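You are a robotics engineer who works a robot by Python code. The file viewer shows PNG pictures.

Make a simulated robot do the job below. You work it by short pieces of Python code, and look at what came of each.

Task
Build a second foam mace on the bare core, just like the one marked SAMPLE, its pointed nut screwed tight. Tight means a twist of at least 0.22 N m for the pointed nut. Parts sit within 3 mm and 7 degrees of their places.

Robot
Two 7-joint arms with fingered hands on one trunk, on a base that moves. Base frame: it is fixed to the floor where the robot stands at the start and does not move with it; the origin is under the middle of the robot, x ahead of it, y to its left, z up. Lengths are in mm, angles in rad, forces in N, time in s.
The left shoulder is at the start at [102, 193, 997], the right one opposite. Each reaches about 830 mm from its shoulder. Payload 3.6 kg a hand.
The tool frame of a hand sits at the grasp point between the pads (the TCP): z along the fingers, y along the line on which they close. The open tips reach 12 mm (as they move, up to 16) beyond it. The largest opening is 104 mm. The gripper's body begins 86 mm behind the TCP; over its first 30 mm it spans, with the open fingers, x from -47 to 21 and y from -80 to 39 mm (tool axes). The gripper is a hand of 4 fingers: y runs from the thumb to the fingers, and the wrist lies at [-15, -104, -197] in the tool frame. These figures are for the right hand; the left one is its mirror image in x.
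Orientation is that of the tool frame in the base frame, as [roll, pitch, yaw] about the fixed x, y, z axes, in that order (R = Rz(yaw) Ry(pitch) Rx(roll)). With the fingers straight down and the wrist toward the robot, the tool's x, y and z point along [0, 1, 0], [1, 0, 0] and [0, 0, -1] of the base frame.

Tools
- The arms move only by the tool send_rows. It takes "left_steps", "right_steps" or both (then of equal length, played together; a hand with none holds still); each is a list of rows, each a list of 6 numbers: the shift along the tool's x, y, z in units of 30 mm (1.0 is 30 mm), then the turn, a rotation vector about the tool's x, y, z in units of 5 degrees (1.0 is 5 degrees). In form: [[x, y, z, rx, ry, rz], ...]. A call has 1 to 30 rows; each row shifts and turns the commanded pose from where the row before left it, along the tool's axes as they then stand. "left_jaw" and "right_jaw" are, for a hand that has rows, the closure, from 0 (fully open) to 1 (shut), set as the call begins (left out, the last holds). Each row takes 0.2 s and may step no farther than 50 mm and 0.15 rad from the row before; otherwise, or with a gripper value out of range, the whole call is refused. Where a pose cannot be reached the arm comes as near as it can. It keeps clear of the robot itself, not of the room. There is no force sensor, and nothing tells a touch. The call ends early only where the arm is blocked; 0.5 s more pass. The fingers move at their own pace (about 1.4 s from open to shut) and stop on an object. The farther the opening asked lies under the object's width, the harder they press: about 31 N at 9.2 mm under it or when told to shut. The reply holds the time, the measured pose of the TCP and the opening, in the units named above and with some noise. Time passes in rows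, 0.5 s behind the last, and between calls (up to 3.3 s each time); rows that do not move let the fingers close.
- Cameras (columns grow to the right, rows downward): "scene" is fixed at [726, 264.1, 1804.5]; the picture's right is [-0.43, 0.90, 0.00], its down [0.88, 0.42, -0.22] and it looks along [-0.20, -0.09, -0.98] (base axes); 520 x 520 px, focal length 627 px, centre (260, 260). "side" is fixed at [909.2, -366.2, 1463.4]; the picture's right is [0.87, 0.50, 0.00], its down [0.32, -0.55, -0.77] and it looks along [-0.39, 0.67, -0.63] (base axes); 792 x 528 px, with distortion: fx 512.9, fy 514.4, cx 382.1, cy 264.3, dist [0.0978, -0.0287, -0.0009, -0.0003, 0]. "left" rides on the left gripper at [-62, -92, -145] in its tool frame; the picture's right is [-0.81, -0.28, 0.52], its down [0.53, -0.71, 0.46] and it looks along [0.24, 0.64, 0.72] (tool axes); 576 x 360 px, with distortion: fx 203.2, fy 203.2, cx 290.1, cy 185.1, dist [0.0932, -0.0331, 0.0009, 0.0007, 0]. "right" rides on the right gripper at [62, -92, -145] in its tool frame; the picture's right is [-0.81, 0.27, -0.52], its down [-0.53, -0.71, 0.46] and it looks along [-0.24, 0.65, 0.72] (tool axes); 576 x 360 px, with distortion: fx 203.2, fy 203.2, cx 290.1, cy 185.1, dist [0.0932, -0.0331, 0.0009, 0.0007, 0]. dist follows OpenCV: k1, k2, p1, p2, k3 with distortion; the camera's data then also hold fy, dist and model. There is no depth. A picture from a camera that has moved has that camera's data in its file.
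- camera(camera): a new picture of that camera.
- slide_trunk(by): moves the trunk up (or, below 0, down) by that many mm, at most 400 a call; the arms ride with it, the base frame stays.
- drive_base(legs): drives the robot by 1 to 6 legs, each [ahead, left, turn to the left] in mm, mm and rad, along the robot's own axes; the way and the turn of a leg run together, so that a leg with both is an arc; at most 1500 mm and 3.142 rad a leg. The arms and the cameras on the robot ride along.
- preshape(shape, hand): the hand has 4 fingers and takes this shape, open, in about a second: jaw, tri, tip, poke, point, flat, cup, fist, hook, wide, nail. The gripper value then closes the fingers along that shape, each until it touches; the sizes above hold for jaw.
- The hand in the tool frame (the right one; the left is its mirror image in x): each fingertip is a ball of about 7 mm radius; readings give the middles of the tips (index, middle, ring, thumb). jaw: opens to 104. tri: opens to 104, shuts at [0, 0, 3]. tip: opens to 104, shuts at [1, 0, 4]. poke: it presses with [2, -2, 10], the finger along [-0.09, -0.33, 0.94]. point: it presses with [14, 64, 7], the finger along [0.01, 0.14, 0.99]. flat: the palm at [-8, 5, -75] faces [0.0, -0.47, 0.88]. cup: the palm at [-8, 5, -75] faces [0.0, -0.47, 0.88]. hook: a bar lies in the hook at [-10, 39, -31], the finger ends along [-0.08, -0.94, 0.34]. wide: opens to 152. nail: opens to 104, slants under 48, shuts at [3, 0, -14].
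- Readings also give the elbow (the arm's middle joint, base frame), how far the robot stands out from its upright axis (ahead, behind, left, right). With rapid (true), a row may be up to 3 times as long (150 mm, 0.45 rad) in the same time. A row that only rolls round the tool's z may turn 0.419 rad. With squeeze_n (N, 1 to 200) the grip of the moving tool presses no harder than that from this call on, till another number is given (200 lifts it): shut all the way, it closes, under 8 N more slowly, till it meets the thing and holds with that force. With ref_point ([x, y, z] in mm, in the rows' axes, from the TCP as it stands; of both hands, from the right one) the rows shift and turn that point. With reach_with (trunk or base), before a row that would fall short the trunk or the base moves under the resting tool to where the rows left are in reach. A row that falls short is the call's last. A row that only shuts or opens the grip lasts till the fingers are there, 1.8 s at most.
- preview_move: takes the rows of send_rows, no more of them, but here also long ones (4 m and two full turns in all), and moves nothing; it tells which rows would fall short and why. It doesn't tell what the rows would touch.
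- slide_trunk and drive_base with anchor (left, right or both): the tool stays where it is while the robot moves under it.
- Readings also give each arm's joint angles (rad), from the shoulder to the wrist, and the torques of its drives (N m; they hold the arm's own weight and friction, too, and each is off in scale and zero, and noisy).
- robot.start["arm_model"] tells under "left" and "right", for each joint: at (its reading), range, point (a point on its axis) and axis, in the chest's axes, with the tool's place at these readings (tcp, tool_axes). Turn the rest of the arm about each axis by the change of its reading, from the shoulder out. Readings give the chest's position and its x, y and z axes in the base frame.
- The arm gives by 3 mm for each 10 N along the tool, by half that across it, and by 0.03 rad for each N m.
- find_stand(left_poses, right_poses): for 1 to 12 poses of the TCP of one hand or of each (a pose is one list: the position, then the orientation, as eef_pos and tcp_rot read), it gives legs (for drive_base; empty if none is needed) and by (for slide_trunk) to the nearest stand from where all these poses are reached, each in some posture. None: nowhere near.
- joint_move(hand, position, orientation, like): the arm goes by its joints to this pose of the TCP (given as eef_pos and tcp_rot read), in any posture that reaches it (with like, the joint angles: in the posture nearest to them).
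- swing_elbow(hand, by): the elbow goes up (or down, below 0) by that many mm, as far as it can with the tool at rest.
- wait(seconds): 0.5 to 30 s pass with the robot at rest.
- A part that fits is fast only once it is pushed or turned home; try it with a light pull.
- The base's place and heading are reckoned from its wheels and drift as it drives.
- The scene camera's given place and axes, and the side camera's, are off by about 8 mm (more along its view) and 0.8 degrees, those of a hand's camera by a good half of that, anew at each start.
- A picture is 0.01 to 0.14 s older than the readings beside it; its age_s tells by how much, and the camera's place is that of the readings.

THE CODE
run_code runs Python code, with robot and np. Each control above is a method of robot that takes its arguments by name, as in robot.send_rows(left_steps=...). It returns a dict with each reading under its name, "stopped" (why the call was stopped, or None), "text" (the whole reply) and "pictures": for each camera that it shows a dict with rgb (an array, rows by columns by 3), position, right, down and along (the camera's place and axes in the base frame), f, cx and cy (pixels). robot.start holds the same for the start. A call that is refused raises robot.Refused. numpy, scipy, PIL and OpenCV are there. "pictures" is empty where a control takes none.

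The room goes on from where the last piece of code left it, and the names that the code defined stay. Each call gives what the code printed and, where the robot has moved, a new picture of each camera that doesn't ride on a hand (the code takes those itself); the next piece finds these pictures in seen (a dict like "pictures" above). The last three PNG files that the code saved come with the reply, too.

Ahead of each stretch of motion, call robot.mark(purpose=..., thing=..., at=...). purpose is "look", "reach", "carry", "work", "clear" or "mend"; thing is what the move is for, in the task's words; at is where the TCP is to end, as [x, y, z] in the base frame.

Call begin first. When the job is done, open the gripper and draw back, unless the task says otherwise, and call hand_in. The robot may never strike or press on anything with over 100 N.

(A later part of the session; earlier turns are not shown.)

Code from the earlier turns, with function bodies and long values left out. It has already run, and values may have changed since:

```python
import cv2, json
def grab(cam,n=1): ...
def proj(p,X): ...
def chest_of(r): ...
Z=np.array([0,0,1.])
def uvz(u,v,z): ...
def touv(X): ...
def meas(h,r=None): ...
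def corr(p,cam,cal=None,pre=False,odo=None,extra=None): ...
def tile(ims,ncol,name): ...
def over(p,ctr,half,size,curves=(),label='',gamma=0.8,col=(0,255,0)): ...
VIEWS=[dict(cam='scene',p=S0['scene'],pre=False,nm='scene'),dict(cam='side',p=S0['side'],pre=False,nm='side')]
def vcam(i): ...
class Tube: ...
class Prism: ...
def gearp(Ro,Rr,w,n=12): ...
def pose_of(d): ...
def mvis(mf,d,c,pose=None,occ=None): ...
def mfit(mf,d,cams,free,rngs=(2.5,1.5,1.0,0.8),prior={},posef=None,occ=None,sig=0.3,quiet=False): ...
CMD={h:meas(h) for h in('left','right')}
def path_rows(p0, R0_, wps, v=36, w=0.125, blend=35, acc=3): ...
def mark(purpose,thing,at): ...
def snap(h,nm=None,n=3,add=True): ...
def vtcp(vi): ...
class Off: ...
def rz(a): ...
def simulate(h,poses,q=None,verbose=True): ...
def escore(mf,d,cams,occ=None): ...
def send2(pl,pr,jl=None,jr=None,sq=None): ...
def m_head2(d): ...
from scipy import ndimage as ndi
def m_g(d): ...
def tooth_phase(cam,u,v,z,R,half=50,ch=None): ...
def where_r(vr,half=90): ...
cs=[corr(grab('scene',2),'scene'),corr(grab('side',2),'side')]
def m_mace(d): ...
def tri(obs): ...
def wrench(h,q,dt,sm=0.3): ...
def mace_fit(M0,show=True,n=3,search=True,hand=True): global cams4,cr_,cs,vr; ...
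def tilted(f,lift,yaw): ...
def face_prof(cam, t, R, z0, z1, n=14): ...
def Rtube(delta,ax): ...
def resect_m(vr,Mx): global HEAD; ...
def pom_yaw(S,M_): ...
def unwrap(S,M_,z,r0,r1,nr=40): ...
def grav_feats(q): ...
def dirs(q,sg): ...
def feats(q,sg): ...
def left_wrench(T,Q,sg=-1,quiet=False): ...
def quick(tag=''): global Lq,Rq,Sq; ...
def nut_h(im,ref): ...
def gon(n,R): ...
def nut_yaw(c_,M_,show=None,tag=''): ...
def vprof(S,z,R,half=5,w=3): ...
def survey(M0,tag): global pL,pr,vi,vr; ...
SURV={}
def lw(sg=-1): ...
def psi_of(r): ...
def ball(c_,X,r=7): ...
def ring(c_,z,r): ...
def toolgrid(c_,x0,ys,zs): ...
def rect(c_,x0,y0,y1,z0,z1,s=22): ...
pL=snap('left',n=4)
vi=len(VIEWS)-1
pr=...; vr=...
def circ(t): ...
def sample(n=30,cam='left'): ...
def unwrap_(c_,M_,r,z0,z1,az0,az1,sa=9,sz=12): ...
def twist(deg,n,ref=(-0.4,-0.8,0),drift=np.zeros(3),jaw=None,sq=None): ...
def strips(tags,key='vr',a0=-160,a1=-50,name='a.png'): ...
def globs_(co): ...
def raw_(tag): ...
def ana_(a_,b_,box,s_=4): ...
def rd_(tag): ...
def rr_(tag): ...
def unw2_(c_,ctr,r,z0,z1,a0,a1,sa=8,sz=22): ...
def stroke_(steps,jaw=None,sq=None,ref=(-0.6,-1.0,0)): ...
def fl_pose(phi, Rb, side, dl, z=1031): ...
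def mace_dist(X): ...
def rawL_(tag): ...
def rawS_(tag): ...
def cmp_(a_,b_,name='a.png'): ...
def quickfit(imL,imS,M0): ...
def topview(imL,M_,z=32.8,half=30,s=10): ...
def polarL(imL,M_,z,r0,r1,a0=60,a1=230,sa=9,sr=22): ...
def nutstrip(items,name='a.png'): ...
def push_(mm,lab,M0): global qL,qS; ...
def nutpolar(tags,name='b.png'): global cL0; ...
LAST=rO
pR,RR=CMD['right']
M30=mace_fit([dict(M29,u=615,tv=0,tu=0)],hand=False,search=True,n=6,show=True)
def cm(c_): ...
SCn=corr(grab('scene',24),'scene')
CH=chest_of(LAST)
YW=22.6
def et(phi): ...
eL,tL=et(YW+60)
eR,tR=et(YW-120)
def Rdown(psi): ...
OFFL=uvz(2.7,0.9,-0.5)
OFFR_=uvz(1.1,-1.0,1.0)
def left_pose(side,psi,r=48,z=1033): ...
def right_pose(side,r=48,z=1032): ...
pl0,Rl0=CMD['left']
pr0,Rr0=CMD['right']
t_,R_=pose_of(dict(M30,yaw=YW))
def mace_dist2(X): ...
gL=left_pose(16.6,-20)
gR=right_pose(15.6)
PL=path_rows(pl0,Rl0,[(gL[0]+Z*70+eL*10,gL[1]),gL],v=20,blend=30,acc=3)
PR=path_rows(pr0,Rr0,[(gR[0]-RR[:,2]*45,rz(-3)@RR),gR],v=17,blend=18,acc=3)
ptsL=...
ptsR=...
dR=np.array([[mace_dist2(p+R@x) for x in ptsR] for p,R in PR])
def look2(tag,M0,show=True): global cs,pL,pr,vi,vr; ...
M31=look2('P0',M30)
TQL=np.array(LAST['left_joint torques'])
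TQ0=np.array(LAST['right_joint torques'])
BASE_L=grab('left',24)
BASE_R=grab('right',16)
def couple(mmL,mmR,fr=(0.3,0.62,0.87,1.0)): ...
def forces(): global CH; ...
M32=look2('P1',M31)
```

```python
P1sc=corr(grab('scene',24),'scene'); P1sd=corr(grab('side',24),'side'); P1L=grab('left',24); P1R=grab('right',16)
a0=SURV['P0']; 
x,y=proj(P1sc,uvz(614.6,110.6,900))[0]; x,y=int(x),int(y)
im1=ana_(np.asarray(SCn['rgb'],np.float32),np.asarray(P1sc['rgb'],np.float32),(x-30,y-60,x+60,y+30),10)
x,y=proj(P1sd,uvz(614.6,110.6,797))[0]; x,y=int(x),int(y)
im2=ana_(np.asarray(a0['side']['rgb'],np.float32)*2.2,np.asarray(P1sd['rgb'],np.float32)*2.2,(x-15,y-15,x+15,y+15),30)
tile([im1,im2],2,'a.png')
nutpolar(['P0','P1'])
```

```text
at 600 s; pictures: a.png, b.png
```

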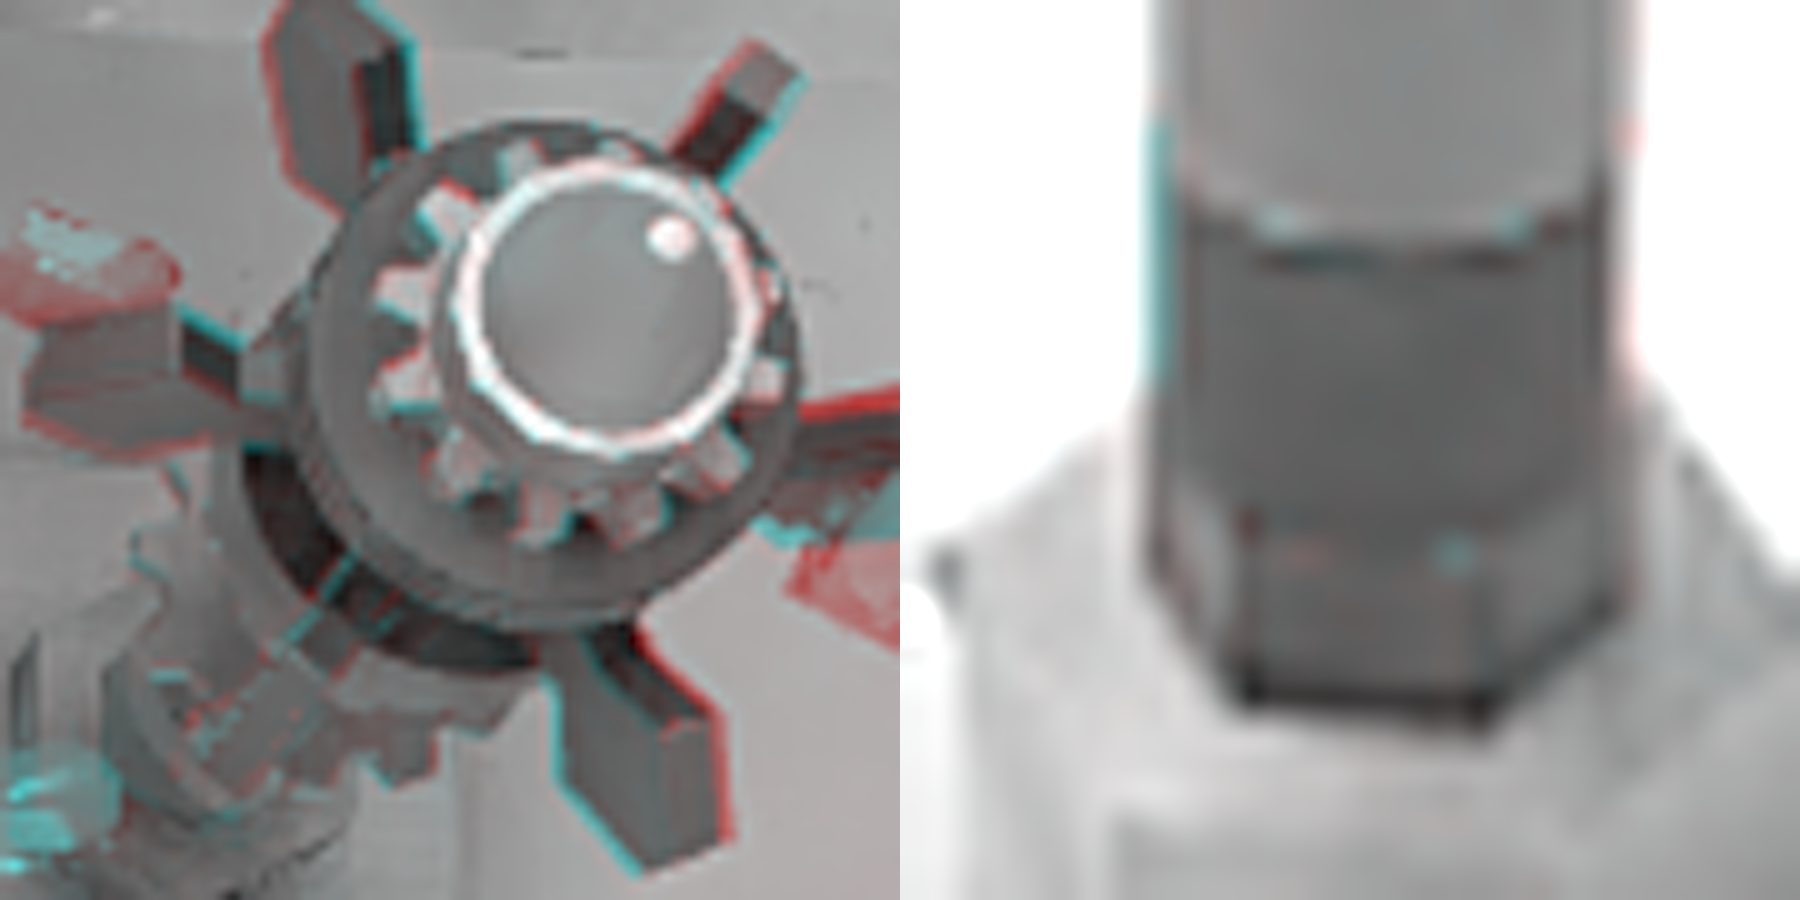

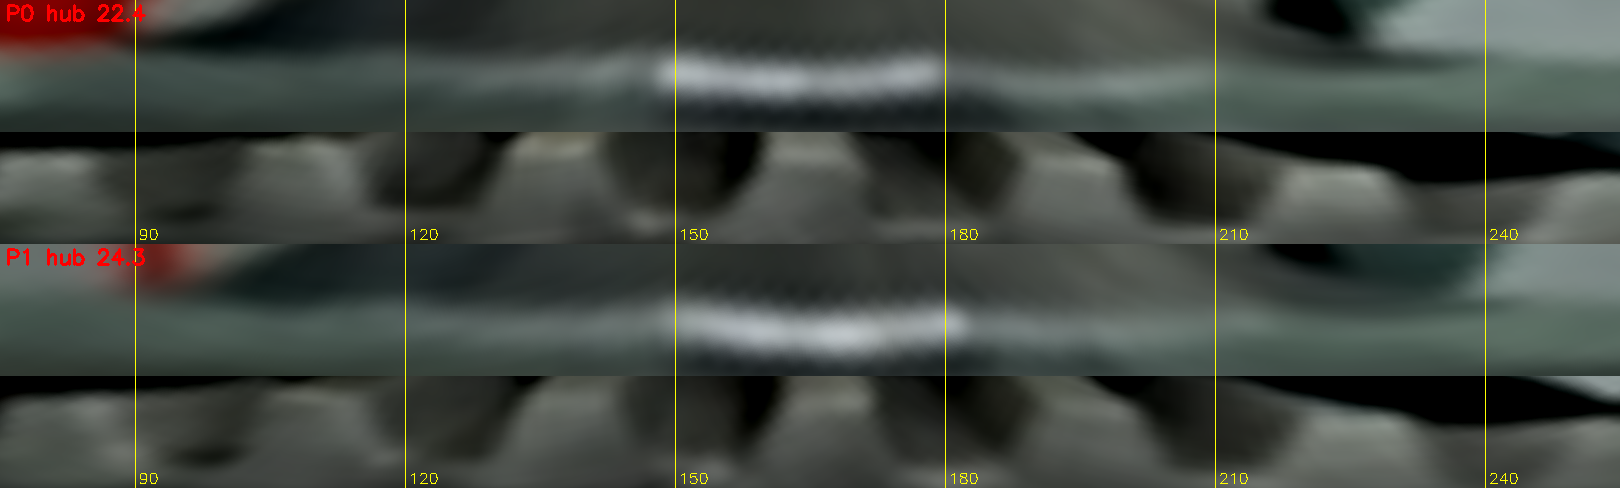

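```python
SURV['P1']['side']=P1sd; SURV['P1']['scene']=P1sc
t0_,R0__=pose_of(dict(u=614.6,v=110.6,z=1062.4,tu=0,tv=0,yaw=0))
rows=[]
for tag in ['F2','G0','G','H0','I0','I1','J','K0','K1','P0','P1']:
    S=SURV[tag]
    xs,pf,az=face_prof(S['side'],t0_,R0__,-270,-263,10); xs2,pf2,_=face_prof(S['side'],t0_,R0__,-255,-240,14)
    def edge(xs,pf,lo,hi,sg):
        dp=np.gradient(ndi.gaussian_filter1d(pf,1),xs); k=(xs>=lo)&(xs<=hi); w=np.maximum(sg*dp[k],0)**2; return (xs[k]*w).sum()/w.sum()
    sl=edge(xs,pf,-22,-15,-1); sr=edge(xs,pf,15,22,1); e1=edge(xs,pf,-14,-8,-1); e2=edge(xs,pf,5,11,1); rl=edge(xs2,pf2,-21,-13,-1); rr=edge(xs2,pf2,13,21,1)
    print('%-3s hub %.1f sil %.2f %.2f mid %.2f ring mid %.2f | edges %.2f %.2f  rel sil %.2f %.2f'%(tag,S['M']['yaw'],sl,sr,(sl+sr)/2,(rl+rr)/2,e1,e2,e1-(sl+sr)/2,e2-(sl+sr)/2))
    im=unw2_(S['side'],(614.6,110.6),18.5,786,806,az-70,az+70,sa=8,sz=6).mean(2); im=(255*np.clip((im-10)/60,0,1)).astype(np.uint8)[...,None].repeat(3,2).copy()
    for a_ in range(10,140,20): cv2.line(im,(a_*8,0),(a_*8,12),(255,255,0),1)
    cv2.putText(im,'%s %.1f'%(tag,S['M']['yaw']),(5,40),cv2.FONT_HERSHEY_SIMPLEX,0.7,(255,0,0),2); rows.append(im)
tile(rows,1,'a.png')
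ims=[]
for tag,cL_,cR_ in (('P0',BASE_L,BASE_R),('P1',P1L,P1R)):
    for k_,im_ in (('vi',cL_),('vr',cR_)):
        c_=dict(vcam(SURV[tag][k_]),rgb=im_['rgb'])
        for X,hf in((uvz(614.6,110.6,797),18),(uvz(614.6,110.6,914),40)):
            q=proj(c_,X)[0]; ims.append(over(c_,q,hf,480,[],label=tag+k_,gamma=0.55))
tile(ims,4,'b.png')
```

```text
F2  hub 24.3 sil -16.92 18.10 mid 0.59 ring mid -0.20 | edges -10.63 7.74  rel sil -11.22 7.15
G0  hub 24.6 sil -16.92 17.93 mid 0.51 ring mid -0.17 | edges -10.67 7.78  rel sil -11.18 7.27
G   hub 22.2 sil -16.93 18.30 mid 0.68 ring mid -0.16 | edges -10.63 7.77  rel sil -11.32 7.08
H0  hub 21.3 sil -16.93 18.35 mid 0.71 ring mid -0.21 | edges -10.63 7.76  rel sil -11.34 7.05
I0  hub 21.8 sil -16.57 18.20 mid 0.81 ring mid 1.02 | edges -10.63 8.62  rel sil -11.44 7.81
I1  hub 22.3 sil -16.74 18.23 mid 0.75 ring mid 0.78 | edges -10.57 8.07  rel sil -11.32 7.32
J   hub 25.1 sil -16.94 18.33 mid 0.70 ring mid -0.16 | edges -10.62 7.78  rel sil -11.32 7.08
K0  hub 24.7 sil -16.90 18.09 mid 0.60 ring mid 0.28 | edges -10.62 7.93  rel sil -11.21 7.33
K1  hub 25.1 sil -16.66 18.51 mid 0.93 ring mid 0.91 | edges -10.60 8.53  rel sil -11.53 7.60
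P0  hub 22.4 sil -16.94 18.05 mid 0.56 ring mid -0.55 | edges -10.64 7.87  rel sil -11.19 7.31
P1  hub 24.3 sil -16.95 18.21 mid 0.63 ring mid -0.22 | edges -10.60 8.12  rel sil -11.23 7.49
at 600 s; pictures: a.png, b.png
```

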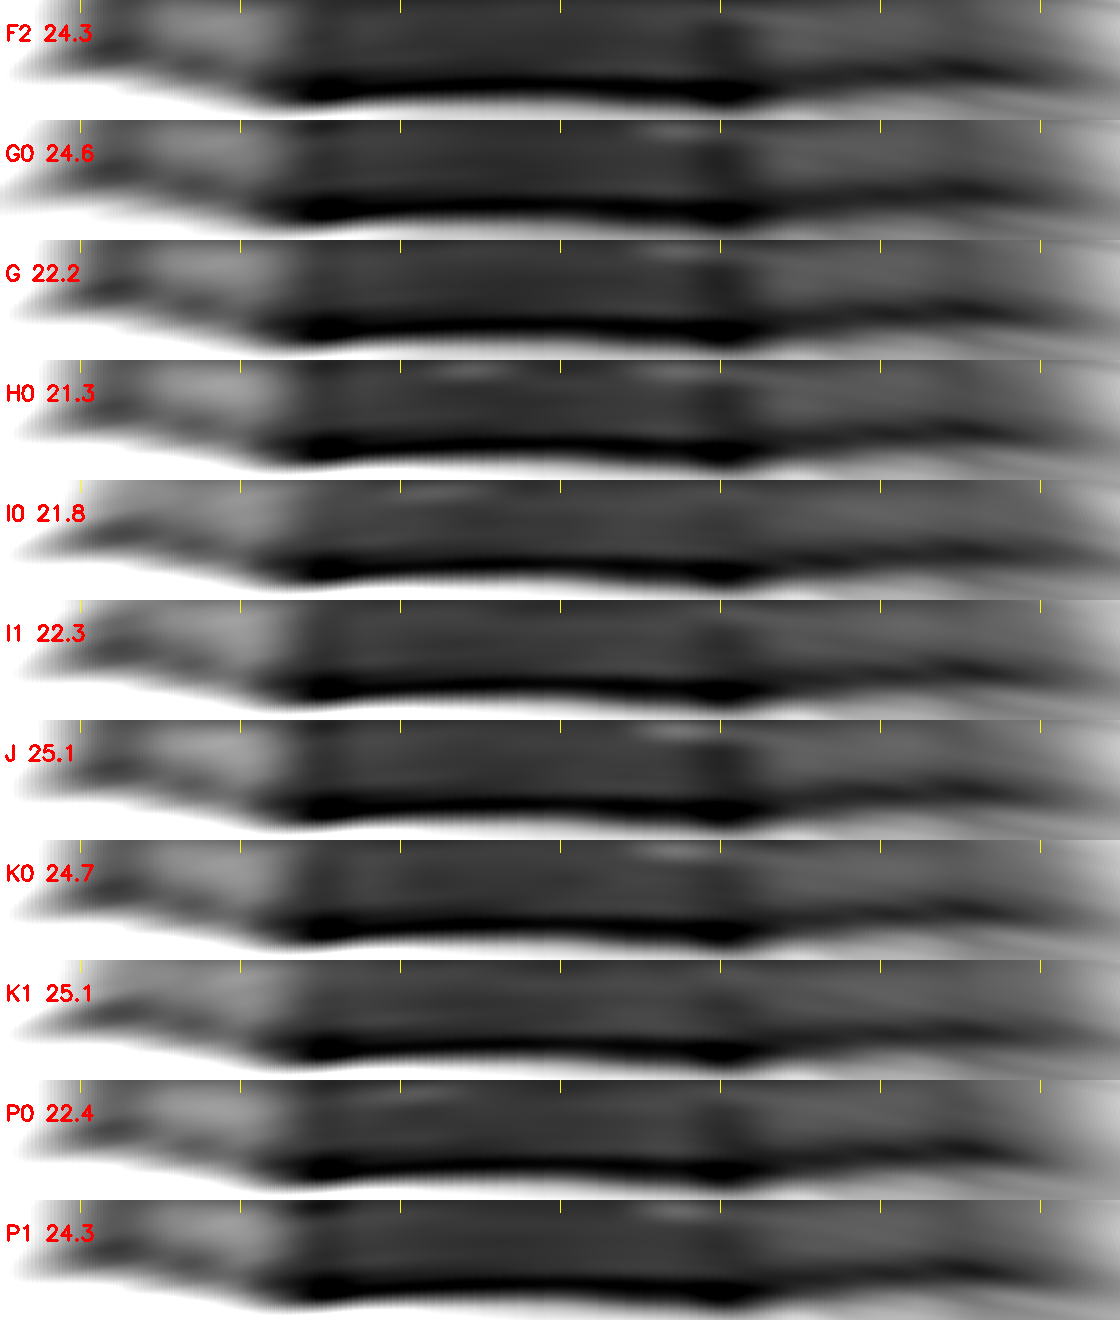

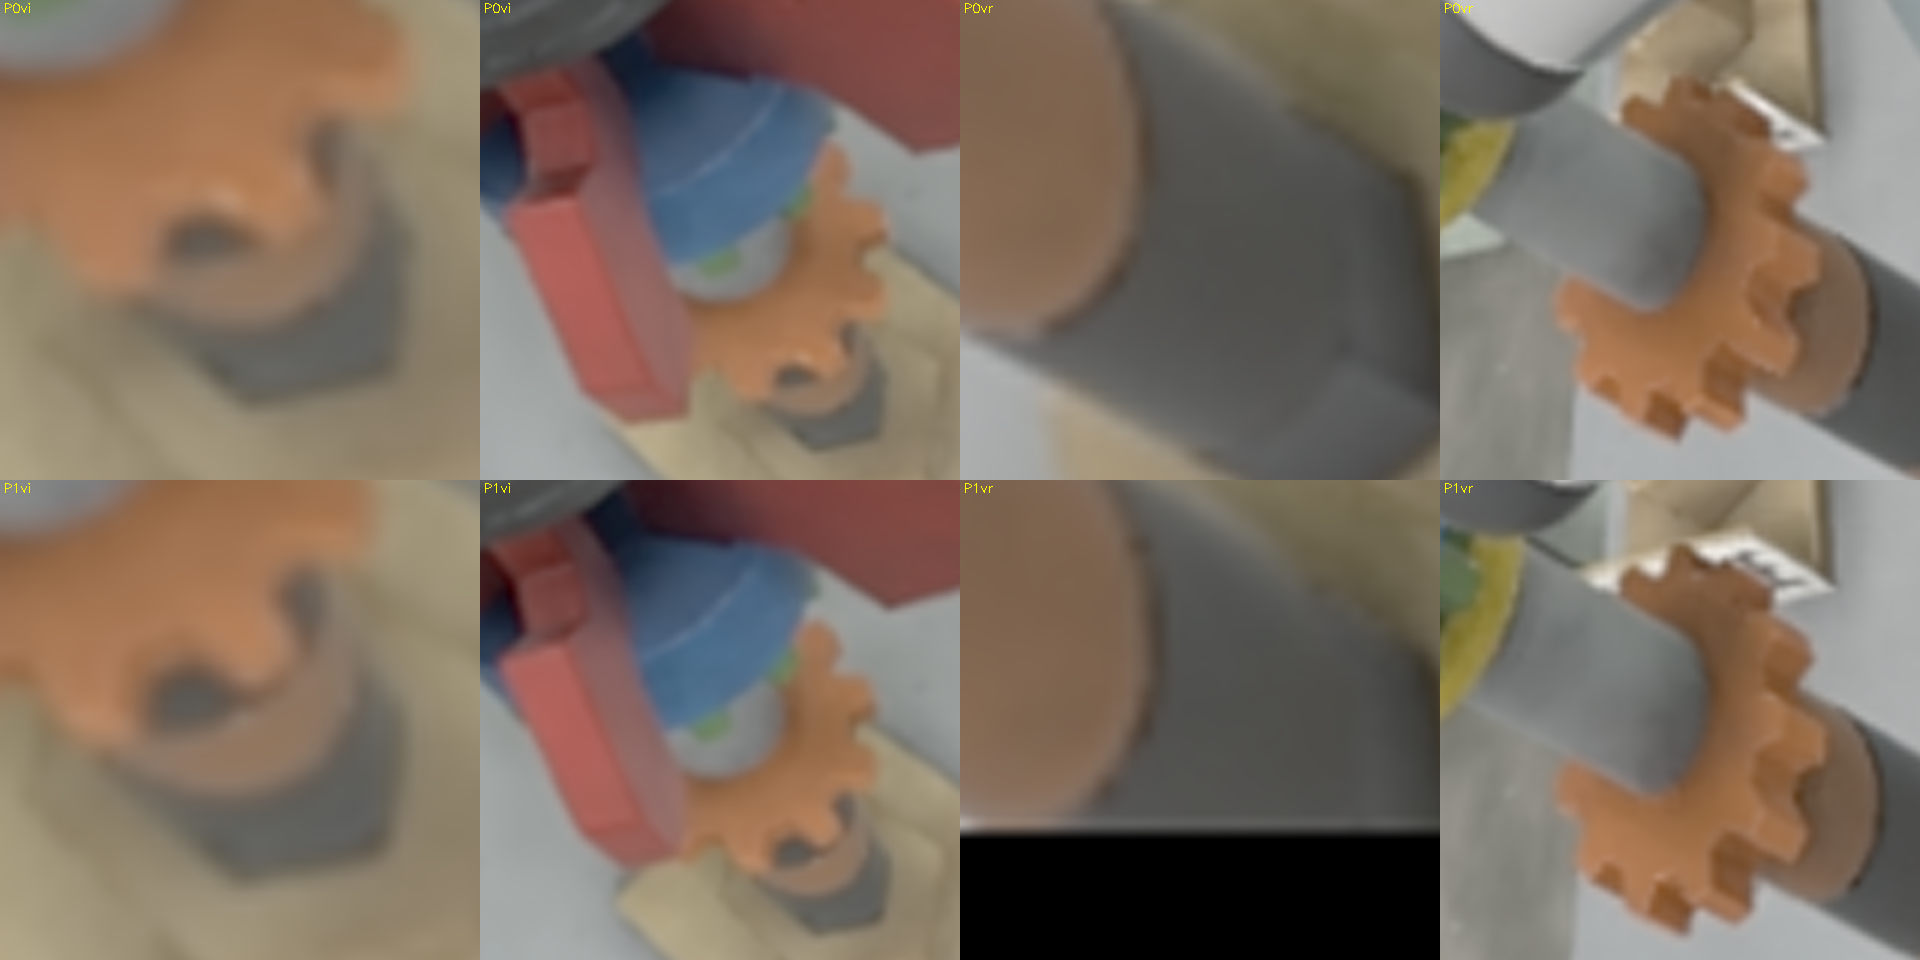

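```python
def m_or(d): return [Tube(-143,-93.5,13.2),Off(Prism(gearp(29.1,24.7,6.5),-153.2,-143,ne=2,nv=2),[0,0,0],rz(d['yo'])),Tube(-180.2,-153.2,16.3,n=20,ns=5,ends=(1,0))]
res={}
for tag,cL_,cR_,sc_ in (('P0',BASE_L,BASE_R,SCn),('P1',P1L,P1R,P1sc)):
    S=SURV[tag]; M=dict(S['M'],yaw=0)
    cR2=dict(vcam(S['vr']),rgb=cR_['rgb'])
    best=[]
    for y0 in range(-15,15,3):
        d=mfit(m_or,dict(M,yo=y0),[cR2],['u','v','z','yo'],rngs=(2.5,1.5,1.0),quiet=True,prior=dict(u=1,v=1,z=1)); best.append((escore(m_or,d,[cR2]).sum(),d))
    s_,d=max(best,key=lambda x:x[0]); print(tag,'orange by right camera %.2f'%d['yo'],[round(d[k],2) for k in 'uvz'],round(s_))
    res[tag]=d
# plane views from the left camera and the scene camera
def plane(c_,z,ctr,half,s):
    xx,yy=np.meshgrid(np.arange(-half,half,1/s),np.arange(half,-half,-1/s)); P=uvz(ctr[0],ctr[1],z)+np.outer(xx.ravel(),uvz(1,0,0))+np.outer(yy.ravel(),uvz(0,1,0)); uv=proj(c_,P).astype(np.float32)
    return cv2.remap(np.asarray(c_['rgb'],np.float32),uv[:,0].reshape(xx.shape),uv[:,1].reshape(xx.shape),cv2.INTER_CUBIC)
ims=[];pl_={}
for tag,cL_ in (('P0',BASE_L),('P1',P1L)):
    c_=dict(vcam(SURV[tag]['vi']),rgb=cL_['rgb']); im=plane(c_,791,(614.6,110.6),30,10); pl_[tag]=im
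    ims.append(np.clip((im-15)*2.2,0,255).astype(np.uint8))
ims.append(ana_(pl_['P0']*2,pl_['P1']*2,(0,0,600,600),1))
for c_ in (SCn,P1sc): ims.append(np.clip((plane(c_,914,(614.6,110.6),37.5,8)-15)*1.8,0,255).astype(np.uint8))
A_=plane(SCn,914,(614.6,110.6),37.5,8); B_=plane(P1sc,914,(614.6,110.6),37.5,8)
og=lambda x:np.repeat(np.clip((x[...,0]-x[...,2])*2.2,0,255)[...,None],3,2)
ims.append(ana_(og(A_),og(B_),(0,0,600,600),1))
tile(ims,3,'a.png')
```

```text
P0 orange by right camera -10.57 [613.7, 110.16, 1064.02] 111
P1 orange by right camera -8.14 [613.61, 110.34, 1063.52] 109
at 600 s; pictures: a.png
```

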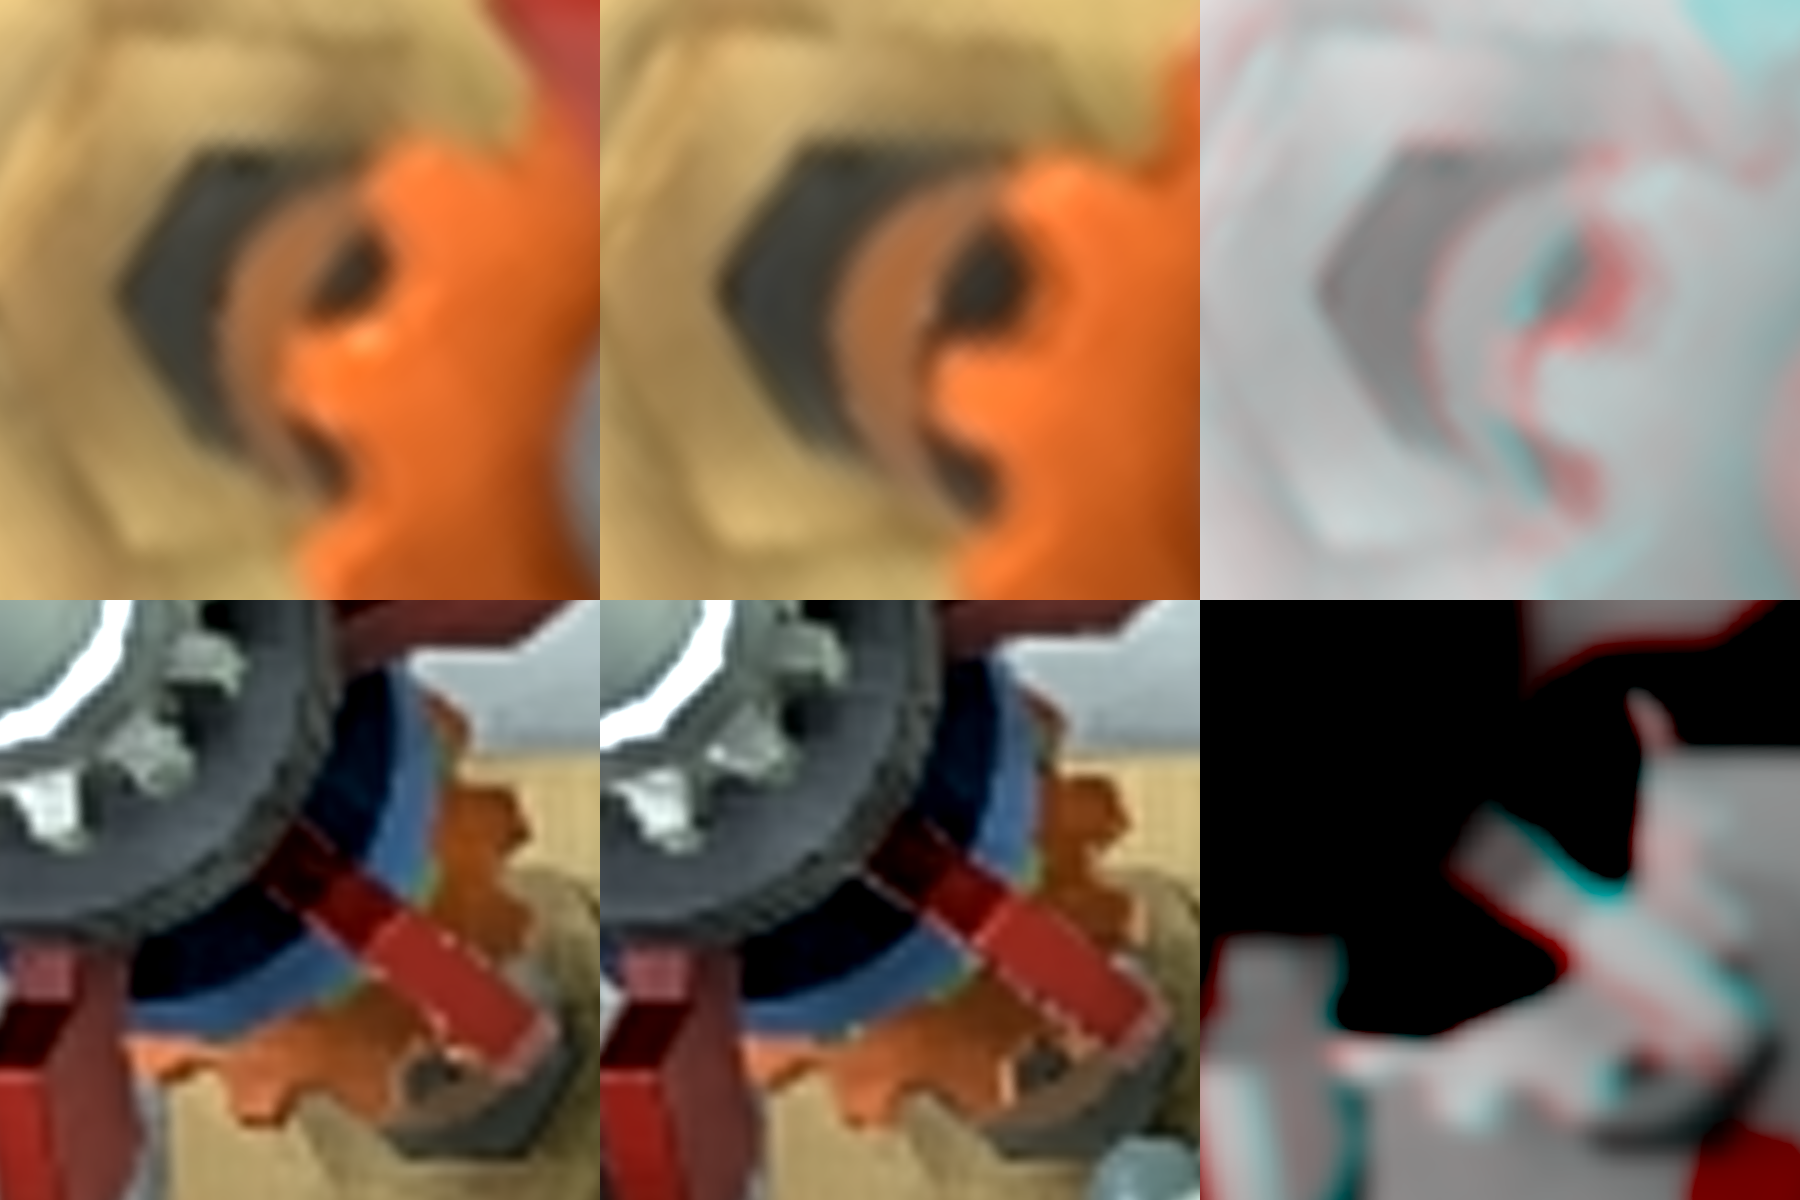

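```python
ims=[]
for tag in ['lead','rest','C3','D','E','F2','G0','G','H0','I0','I1','J','K0','K1','P0','P1']:
    S=SURV[tag]; M=dict(S['M'],yaw=0); c_=vcam(S['vr'])
    if tag=='P0': c_=dict(c_,rgb=BASE_R['rgb'])
    best=[]
    for y0 in range(-15,15,5):
        d=mfit(m_or,dict(M,yo=y0),[c_],['u','v','z','yo'],rngs=(2.5,1.5,1.0),quiet=True,prior=dict(u=1,v=1,z=1)); best.append((escore(m_or,d,[c_]).sum(),d))
    s_,d=max(best,key=lambda x:x[0]); q=proj(c_,uvz(614.6,110.6,797))[0]
    print(tag,'hub %.1f orange %.2f score %d diff %.1f'%(S['M']['yaw'],d['yo'],s_,(S['M']['yaw']-d['yo'])%30),'pommel px',q.round(0))
    if 0<q[0]<576 and 0<q[1]<358:
        g=np.asarray(c_['rgb'],np.float32).mean(2); g=np.clip((g-10)/60,0,1)*255
        ims.append(over(dict(rgb=g[...,None].repeat(3,2)),q,30,480,[],label='%s %.1f'%(tag,S['M']['yaw']),gamma=0.9))
tile(ims,4,'a.png')
```

```text
lead hub 34.4 orange -15.00 score 21 diff 19.4 pommel px [413. 302.]
rest hub 23.2 orange -15.00 score 18 diff 8.2 pommel px [413. 300.]
C3 hub 19.7 orange -15.00 score 21 diff 4.7 pommel px [413. 300.]
D hub 17.4 orange -15.00 score 18 diff 2.4 pommel px [413. 301.]
E hub 19.4 orange -15.00 score 18 diff 4.4 pommel px [413. 300.]
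F2 hub 24.3 orange -15.00 score 21 diff 9.3 pommel px [408. 300.]
G0 hub 24.6 orange -15.00 score 23 diff 9.6 pommel px [407. 300.]
G hub 22.2 orange -15.00 score 24 diff 7.2 pommel px [406. 300.]
H0 hub 21.3 orange -10.84 score 94 diff 2.1 pommel px [414. 336.]
I0 hub 21.8 orange -10.72 score 103 diff 2.5 pommel px [416. 349.]
I1 hub 22.3 orange -9.92 score 109 diff 2.2 pommel px [415. 351.]
J hub 25.1 orange -8.73 score 111 diff 3.8 pommel px [415. 352.]
K0 hub 24.7 orange -8.35 score 116 diff 3.1 pommel px [416. 352.]
K1 hub 25.1 orange -10.47 score 106 diff 5.5 pommel px [416. 352.]
P0 hub 22.4 orange -10.57 score 110 diff 3.0 pommel px [418. 340.]
P1 hub 24.3 orange -8.31 score 107 diff 2.7 pommel px [418. 352.]
at 600 s; pictures: a.png
```

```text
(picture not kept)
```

```python
def orange(tag,im=None):
    S=SURV[tag]; M=dict(S['M'],yaw=0); c_=vcam(S['vr'])
    if im is not None: c_=dict(c_,rgb=im)
    best=[]
    for y0 in (-12,-8,-4):
        d=mfit(m_or,dict(M,yo=y0),[c_],['u','v','z','yo'],rngs=(2.5,1.5,1.0),quiet=True,prior=dict(u=1,v=1,z=1)); best.append((escore(m_or,d,[c_]).sum(),d))
    s_,d=max(best,key=lambda x:x[0]); print(tag,'orange %.2f score %d'%(d['yo'],s_)); return d['yo']
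couple(3.5,3.5,fr=(0.3,0.7,1.0))
M33=look2('P2',M32); orange('P2'); nutpolar(['P0','P1','P2'])
```

```text
every row is in reach
left fingertips at the last pose, as now bent (base frame): [[517.0, 384.0, 1032.0], [515.0, 402.0, 1032.0], [486.0, 417.0, 1092.0], [472.0, 391.0, 1033.0]]
right fingertips at the last pose, as now bent (base frame): [[596.0, 310.0, 1033.0], [578.0, 251.0, 1024.0], [578.0, 243
None
left t=601.6 uvz [ 607.8  173.3 1037.6] err [-0.8 -0.2  1.3] [-0.48  0.2   0.38] open 27.9 tips [-7.4, 24.1, 4.0] [0.3, -20.8, 3.1] 
   q [ 2.37  1.05 -1.77  2.41  1.21 -1.14  1.06] elbow [ 402.  489. 1245.] chest z 1197.8
right t=601.6 uvz [ 636.1   58.3 1033.1] err [-3.4  2.3 -0.4] [0.31 0.04 0.18] open 48.9 tips [-0.1, 30.1, 3.5] [0.4, -33.9, 3.6] 
   q [ 0.89  0.94 -0.98  2.32  2.62  0.41 -0.21] elbow [ 399. -396. 1010.] chest z 1197.8
left force on hand uvz [5.7 0.4 1.1] moment [-0.01 -0.01  0.03] sd [1.06 0.57 1.31 0.07 0.08 0.06] res [-0.01 -0.16  0.15 -0.47  0.07  0.01 -0.02]
right force on hand uvz [-6.3 -3.3  0.4] moment [-0.04 -0.05 -0.01] sd [0.69 2.33 0.72 0.08 0.05 0.08] res [ 0.52  0.26 -0.54 -0.24 -0.01 -0.04  0.04]
push L 5.6 R 5.8 [[-7.4, 24.1, 4.0], [8.8, 20.5, 4.2], [25.0, -7.4, -56.0], [0.3, -20.8, 3.1]] [[-0.1, 30.1, 3.5], [-9.0, -4.7, -46.9], [-25.2, -6.1, -55.0], [0.4, -33.9, 3.6]]
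u=614.24(0.03) v=110.76(0.04) z=1062.70(0.07) tu=-0.02(0.04) tv=-0.11(0.03) yaw=24.53(0.04) n [664, 675] cost 0.87
scene yaw 24.67; side yaw 24.67; orange 6.6 (0.05) green 8.5 (0.16) white 14.2 (0.20)
resect [ 0.43  0.8  -0.21 -1.04  0.44  0.17] score 289 of 553
true tcp [ 636.36   56.67 1033.48] cmd [ 639.53   56.02 1033.53] meas [ 636.13   58.3  1033.1 ] dR true-cmd [0.25 0.06 0.32]
resect [ 0.79  1.18 -0.7   0.56  1.57  0.18] score 283 of 517
true tcp [ 607.42  171.34 1036.93] cmd [ 608.61  173.49 1036.3 ] meas [ 607.78  173.3  1037.6 ] dR true-cmd [-0.41  0.19  0.38]
right tip in flange frame: camera [ 48.   -6.8 -29. ] reading [ 46.3  -7.1 -29.4]
left tip in flange frame: camera [ 46.6  -8.9 -29.7] reading [ 48.5  -9.1 -29.1]
P2 orange -8.31 score 102
at 602 s; pictures: scene, side, a.png, b.png
```

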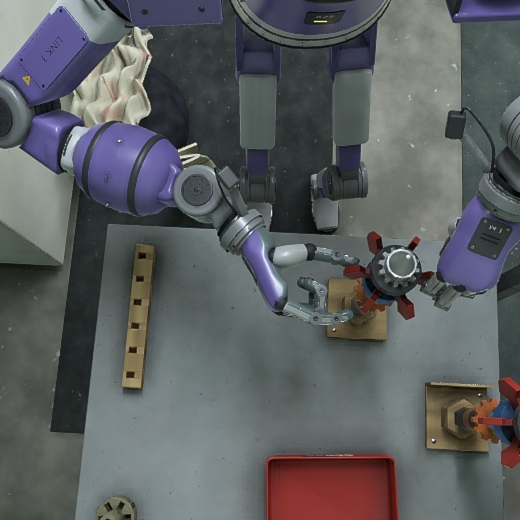

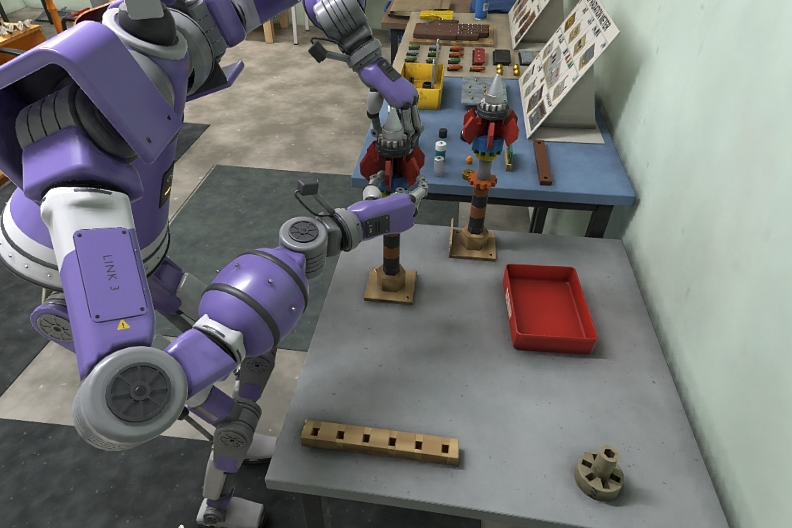

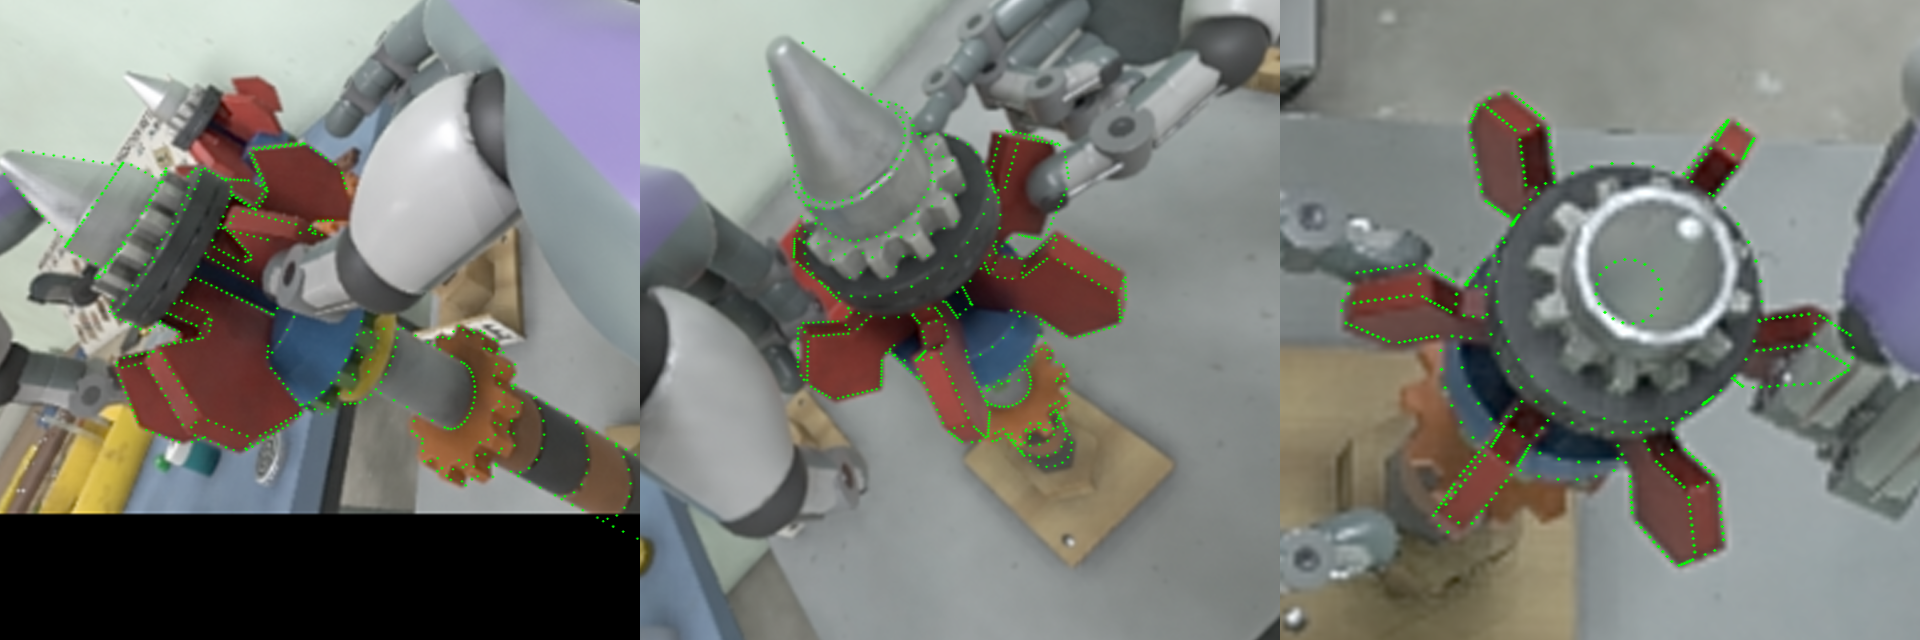

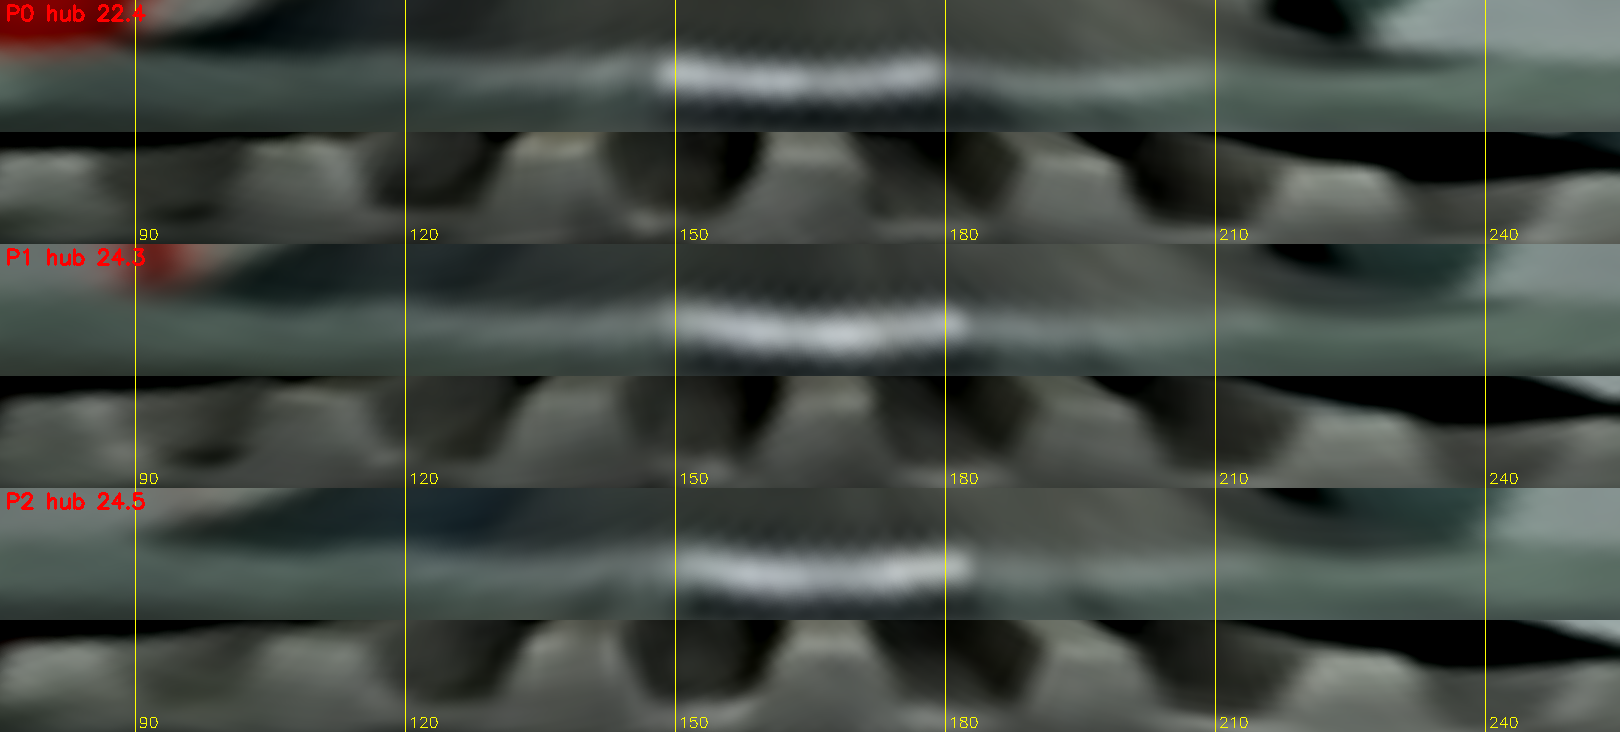

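```python
pl0,Rl0=CMD['left']; pr0,Rr0=CMD['right']; CH=chest_of(LAST)
endL=uvz(600,240,1185); endR=uvz(625,-70,1000)
l1=pl0-tL*13; r1=pr0-tR*13
PL=[(pl0-tL*5,Rl0),(pl0-tL*10.5,Rl0)]+path_rows(pl0-tL*10.5,Rl0,[(l1+Z*6+eL*2,Rl0),(l1+Z*70+eL*22,Rl0),(endL,rz(-10)@Rl0)],v=22,blend=25,acc=3)
PR=[(pr0-tR*5,Rr0),(pr0-tR*10.5,Rr0)]+path_rows(pr0-tR*10.5,Rr0,[(r1-Rr0[:,2]*6,Rr0),(r1-Rr0[:,2]*50,rz(-3)@Rr0),(endR,rz(-20)@Rr0)],v=18,blend=18,acc=3)
t_,R_=pose_of(M33)
ptsL2=np.vstack([ptsL,[[-8,43,3.6],[8.6,43,4],[0,-44,3]]]); ptsR2=np.vstack([ptsR,[[0,44,3.6],[0,-45,3]]])
print(len(PL),len(PR))
print('L',np.array([[mace_dist2(p+R@x-OFFL) for x in ptsL2] for p,R in PL[2:]]).min(0).round(1))
print('R',np.array([[mace_dist2(p+R@x-OFFR_) for x in ptsR2] for p,R in PR[2:]]).min(0).round(1))
simulate('left',PL); simulate('right',PR)
print([touv(x[0]).round(0).tolist() for x in PL]); print([touv(x[0]).round(0).tolist() for x in PR])
```

```text
12 12
L [ 12.3  18.4  20.8  16.5  32.1  37.7  56.3  32.4  84.   27.   51.1 114.3  15.3  28.6  41.7]
R [20.3 11.  37.5 27.5 46.1 53.9 54.5 55.6 24.4 24.8]
end q [ 2.63  1.19 -1.56  2.13  1.82 -1.33  0.42] elbow [ 343.  508. 1270.] min margin 0.12 err 0.0 torso 342 clear [ -3.  67. 263.]
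end q [ 0.22  1.13 -0.54  2.43  2.09  0.6   0.2 ] elbow [ 290. -440. 1042.] min margin 0.08 err 0.0 torso 354 clear [ -7. 170. 183.]
[[614.0, 173.0, 1036.0], [619.0, 172.0, 1036.0], [621.0, 174.0, 1043.0], [622.0, 178.0, 1056.0], [623.0, 184.0, 1076.0], [623.0, 191.0, 1096.0], [621.0, 199.0, 1115.0], [616.0, 209.0, 1132.0], [611.0, 219.0, 1150.0], [605.0, 230.0, 1167.0], [602.0, 237.0, 1179.0], [600.0, 240.0, 1185.0]]
[[635.0, 57.0, 1034.0], [629.0, 57.0, 1034.0], [627.0, 52.0, 1034.0], [625.0, 41.0, 1034.0], [623.0, 24.0, 1034.0], [622.0, 8.0, 1032.0], [622.0, -8.0, 1027.0], [623.0, -23.0, 1020.0], [624.0, -39.0, 1013.0], [624.0, -54.0, 1007.0], [625.0, -65.0, 1002.0], [625.0, -70.0, 1000.0]]
at 602 s; pictures: none, as the robot has not moved
```

```python
mark('clear','foam mace',endL)
send2(PL,PR,0.2,0.2)
M34=look2('end',M33); orange('end')
```

```text
every row is in reach
left fingertips at the last pose, as now bent (base frame): [[484.0, 440.0, 1180.0], [483.0, 457.0, 1181.0], [457.0, 477.0, 1241.0], [439.0, 454.0, 1182.0]]
right fingertips at the last pose, as now bent (base frame): [[633.0, 178.0, 999.0], [596.0, 129.0, 990.0], [593.0, 121.0
None
left t=604.5 uvz [ 598.5  241.6 1184.4] err [-1.5  1.6 -0.6] [-0.39  0.46  0.35] open 83.1 tips [-9.2, 49.2, 3.9] [1.4, -49.7, 2.6] 
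   q [ 2.61  1.2  -1.54  2.14  1.83 -1.34  0.42] elbow [ 341.  509. 1268.] chest z 1198.3
right t=604.5 uvz [624.6 -69.6 997.9] err [-0.4  0.4 -2.1] [ 0.14 -0.03  0.  ] open 82.5 tips [0.0, 47.4, 4.0] [0.0, -50.5, 2.6] 
   q [ 0.22  1.12 -0.54  2.42  2.08  0.6   0.2 ] elbow [ 286. -436. 1036.] chest z 1198.3
u=614.61(0.03) v=110.57(0.04) z=1062.91(0.06) tu=0.20(0.03) tv=-0.04(0.03) yaw=24.56(0.04) n [685, 790] cost 0.87
scene yaw 24.59; side yaw 24.97; orange -7.6 (0.18) green 9.6 (0.23) white -14.9 (0.22)
resect [-0.05  0.54 -1.12  0.28 -0.13 -0.26] score 216 of 426
true tcp [623.18 -69.83 998.15] cmd [ 625.  -70. 1000.] meas [624.6  -69.62 997.9 ] dR true-cmd [ 0.13  0.04 -0.07]
resect [ 1.22 -0.13 -1.39 -0.43  0.29  1.17] score 363 of 638
true tcp [ 597.36  238.76 1185.8 ] cmd [ 600.  240. 1185.] meas [ 598.5   241.55 1184.4 ] dR true-cmd [-0.25  0.42  0.15]
right tip in flange frame: camera [158.8 -20.7 -64.5] reading [158.5 -19.4 -64.8]
left tip in flange frame: camera [ 97.7 -11.7 118.5] reading [100.7 -12.7 117.1]
end orange -10.12 score 59
at 604 s; pictures: scene, side, a.png
```

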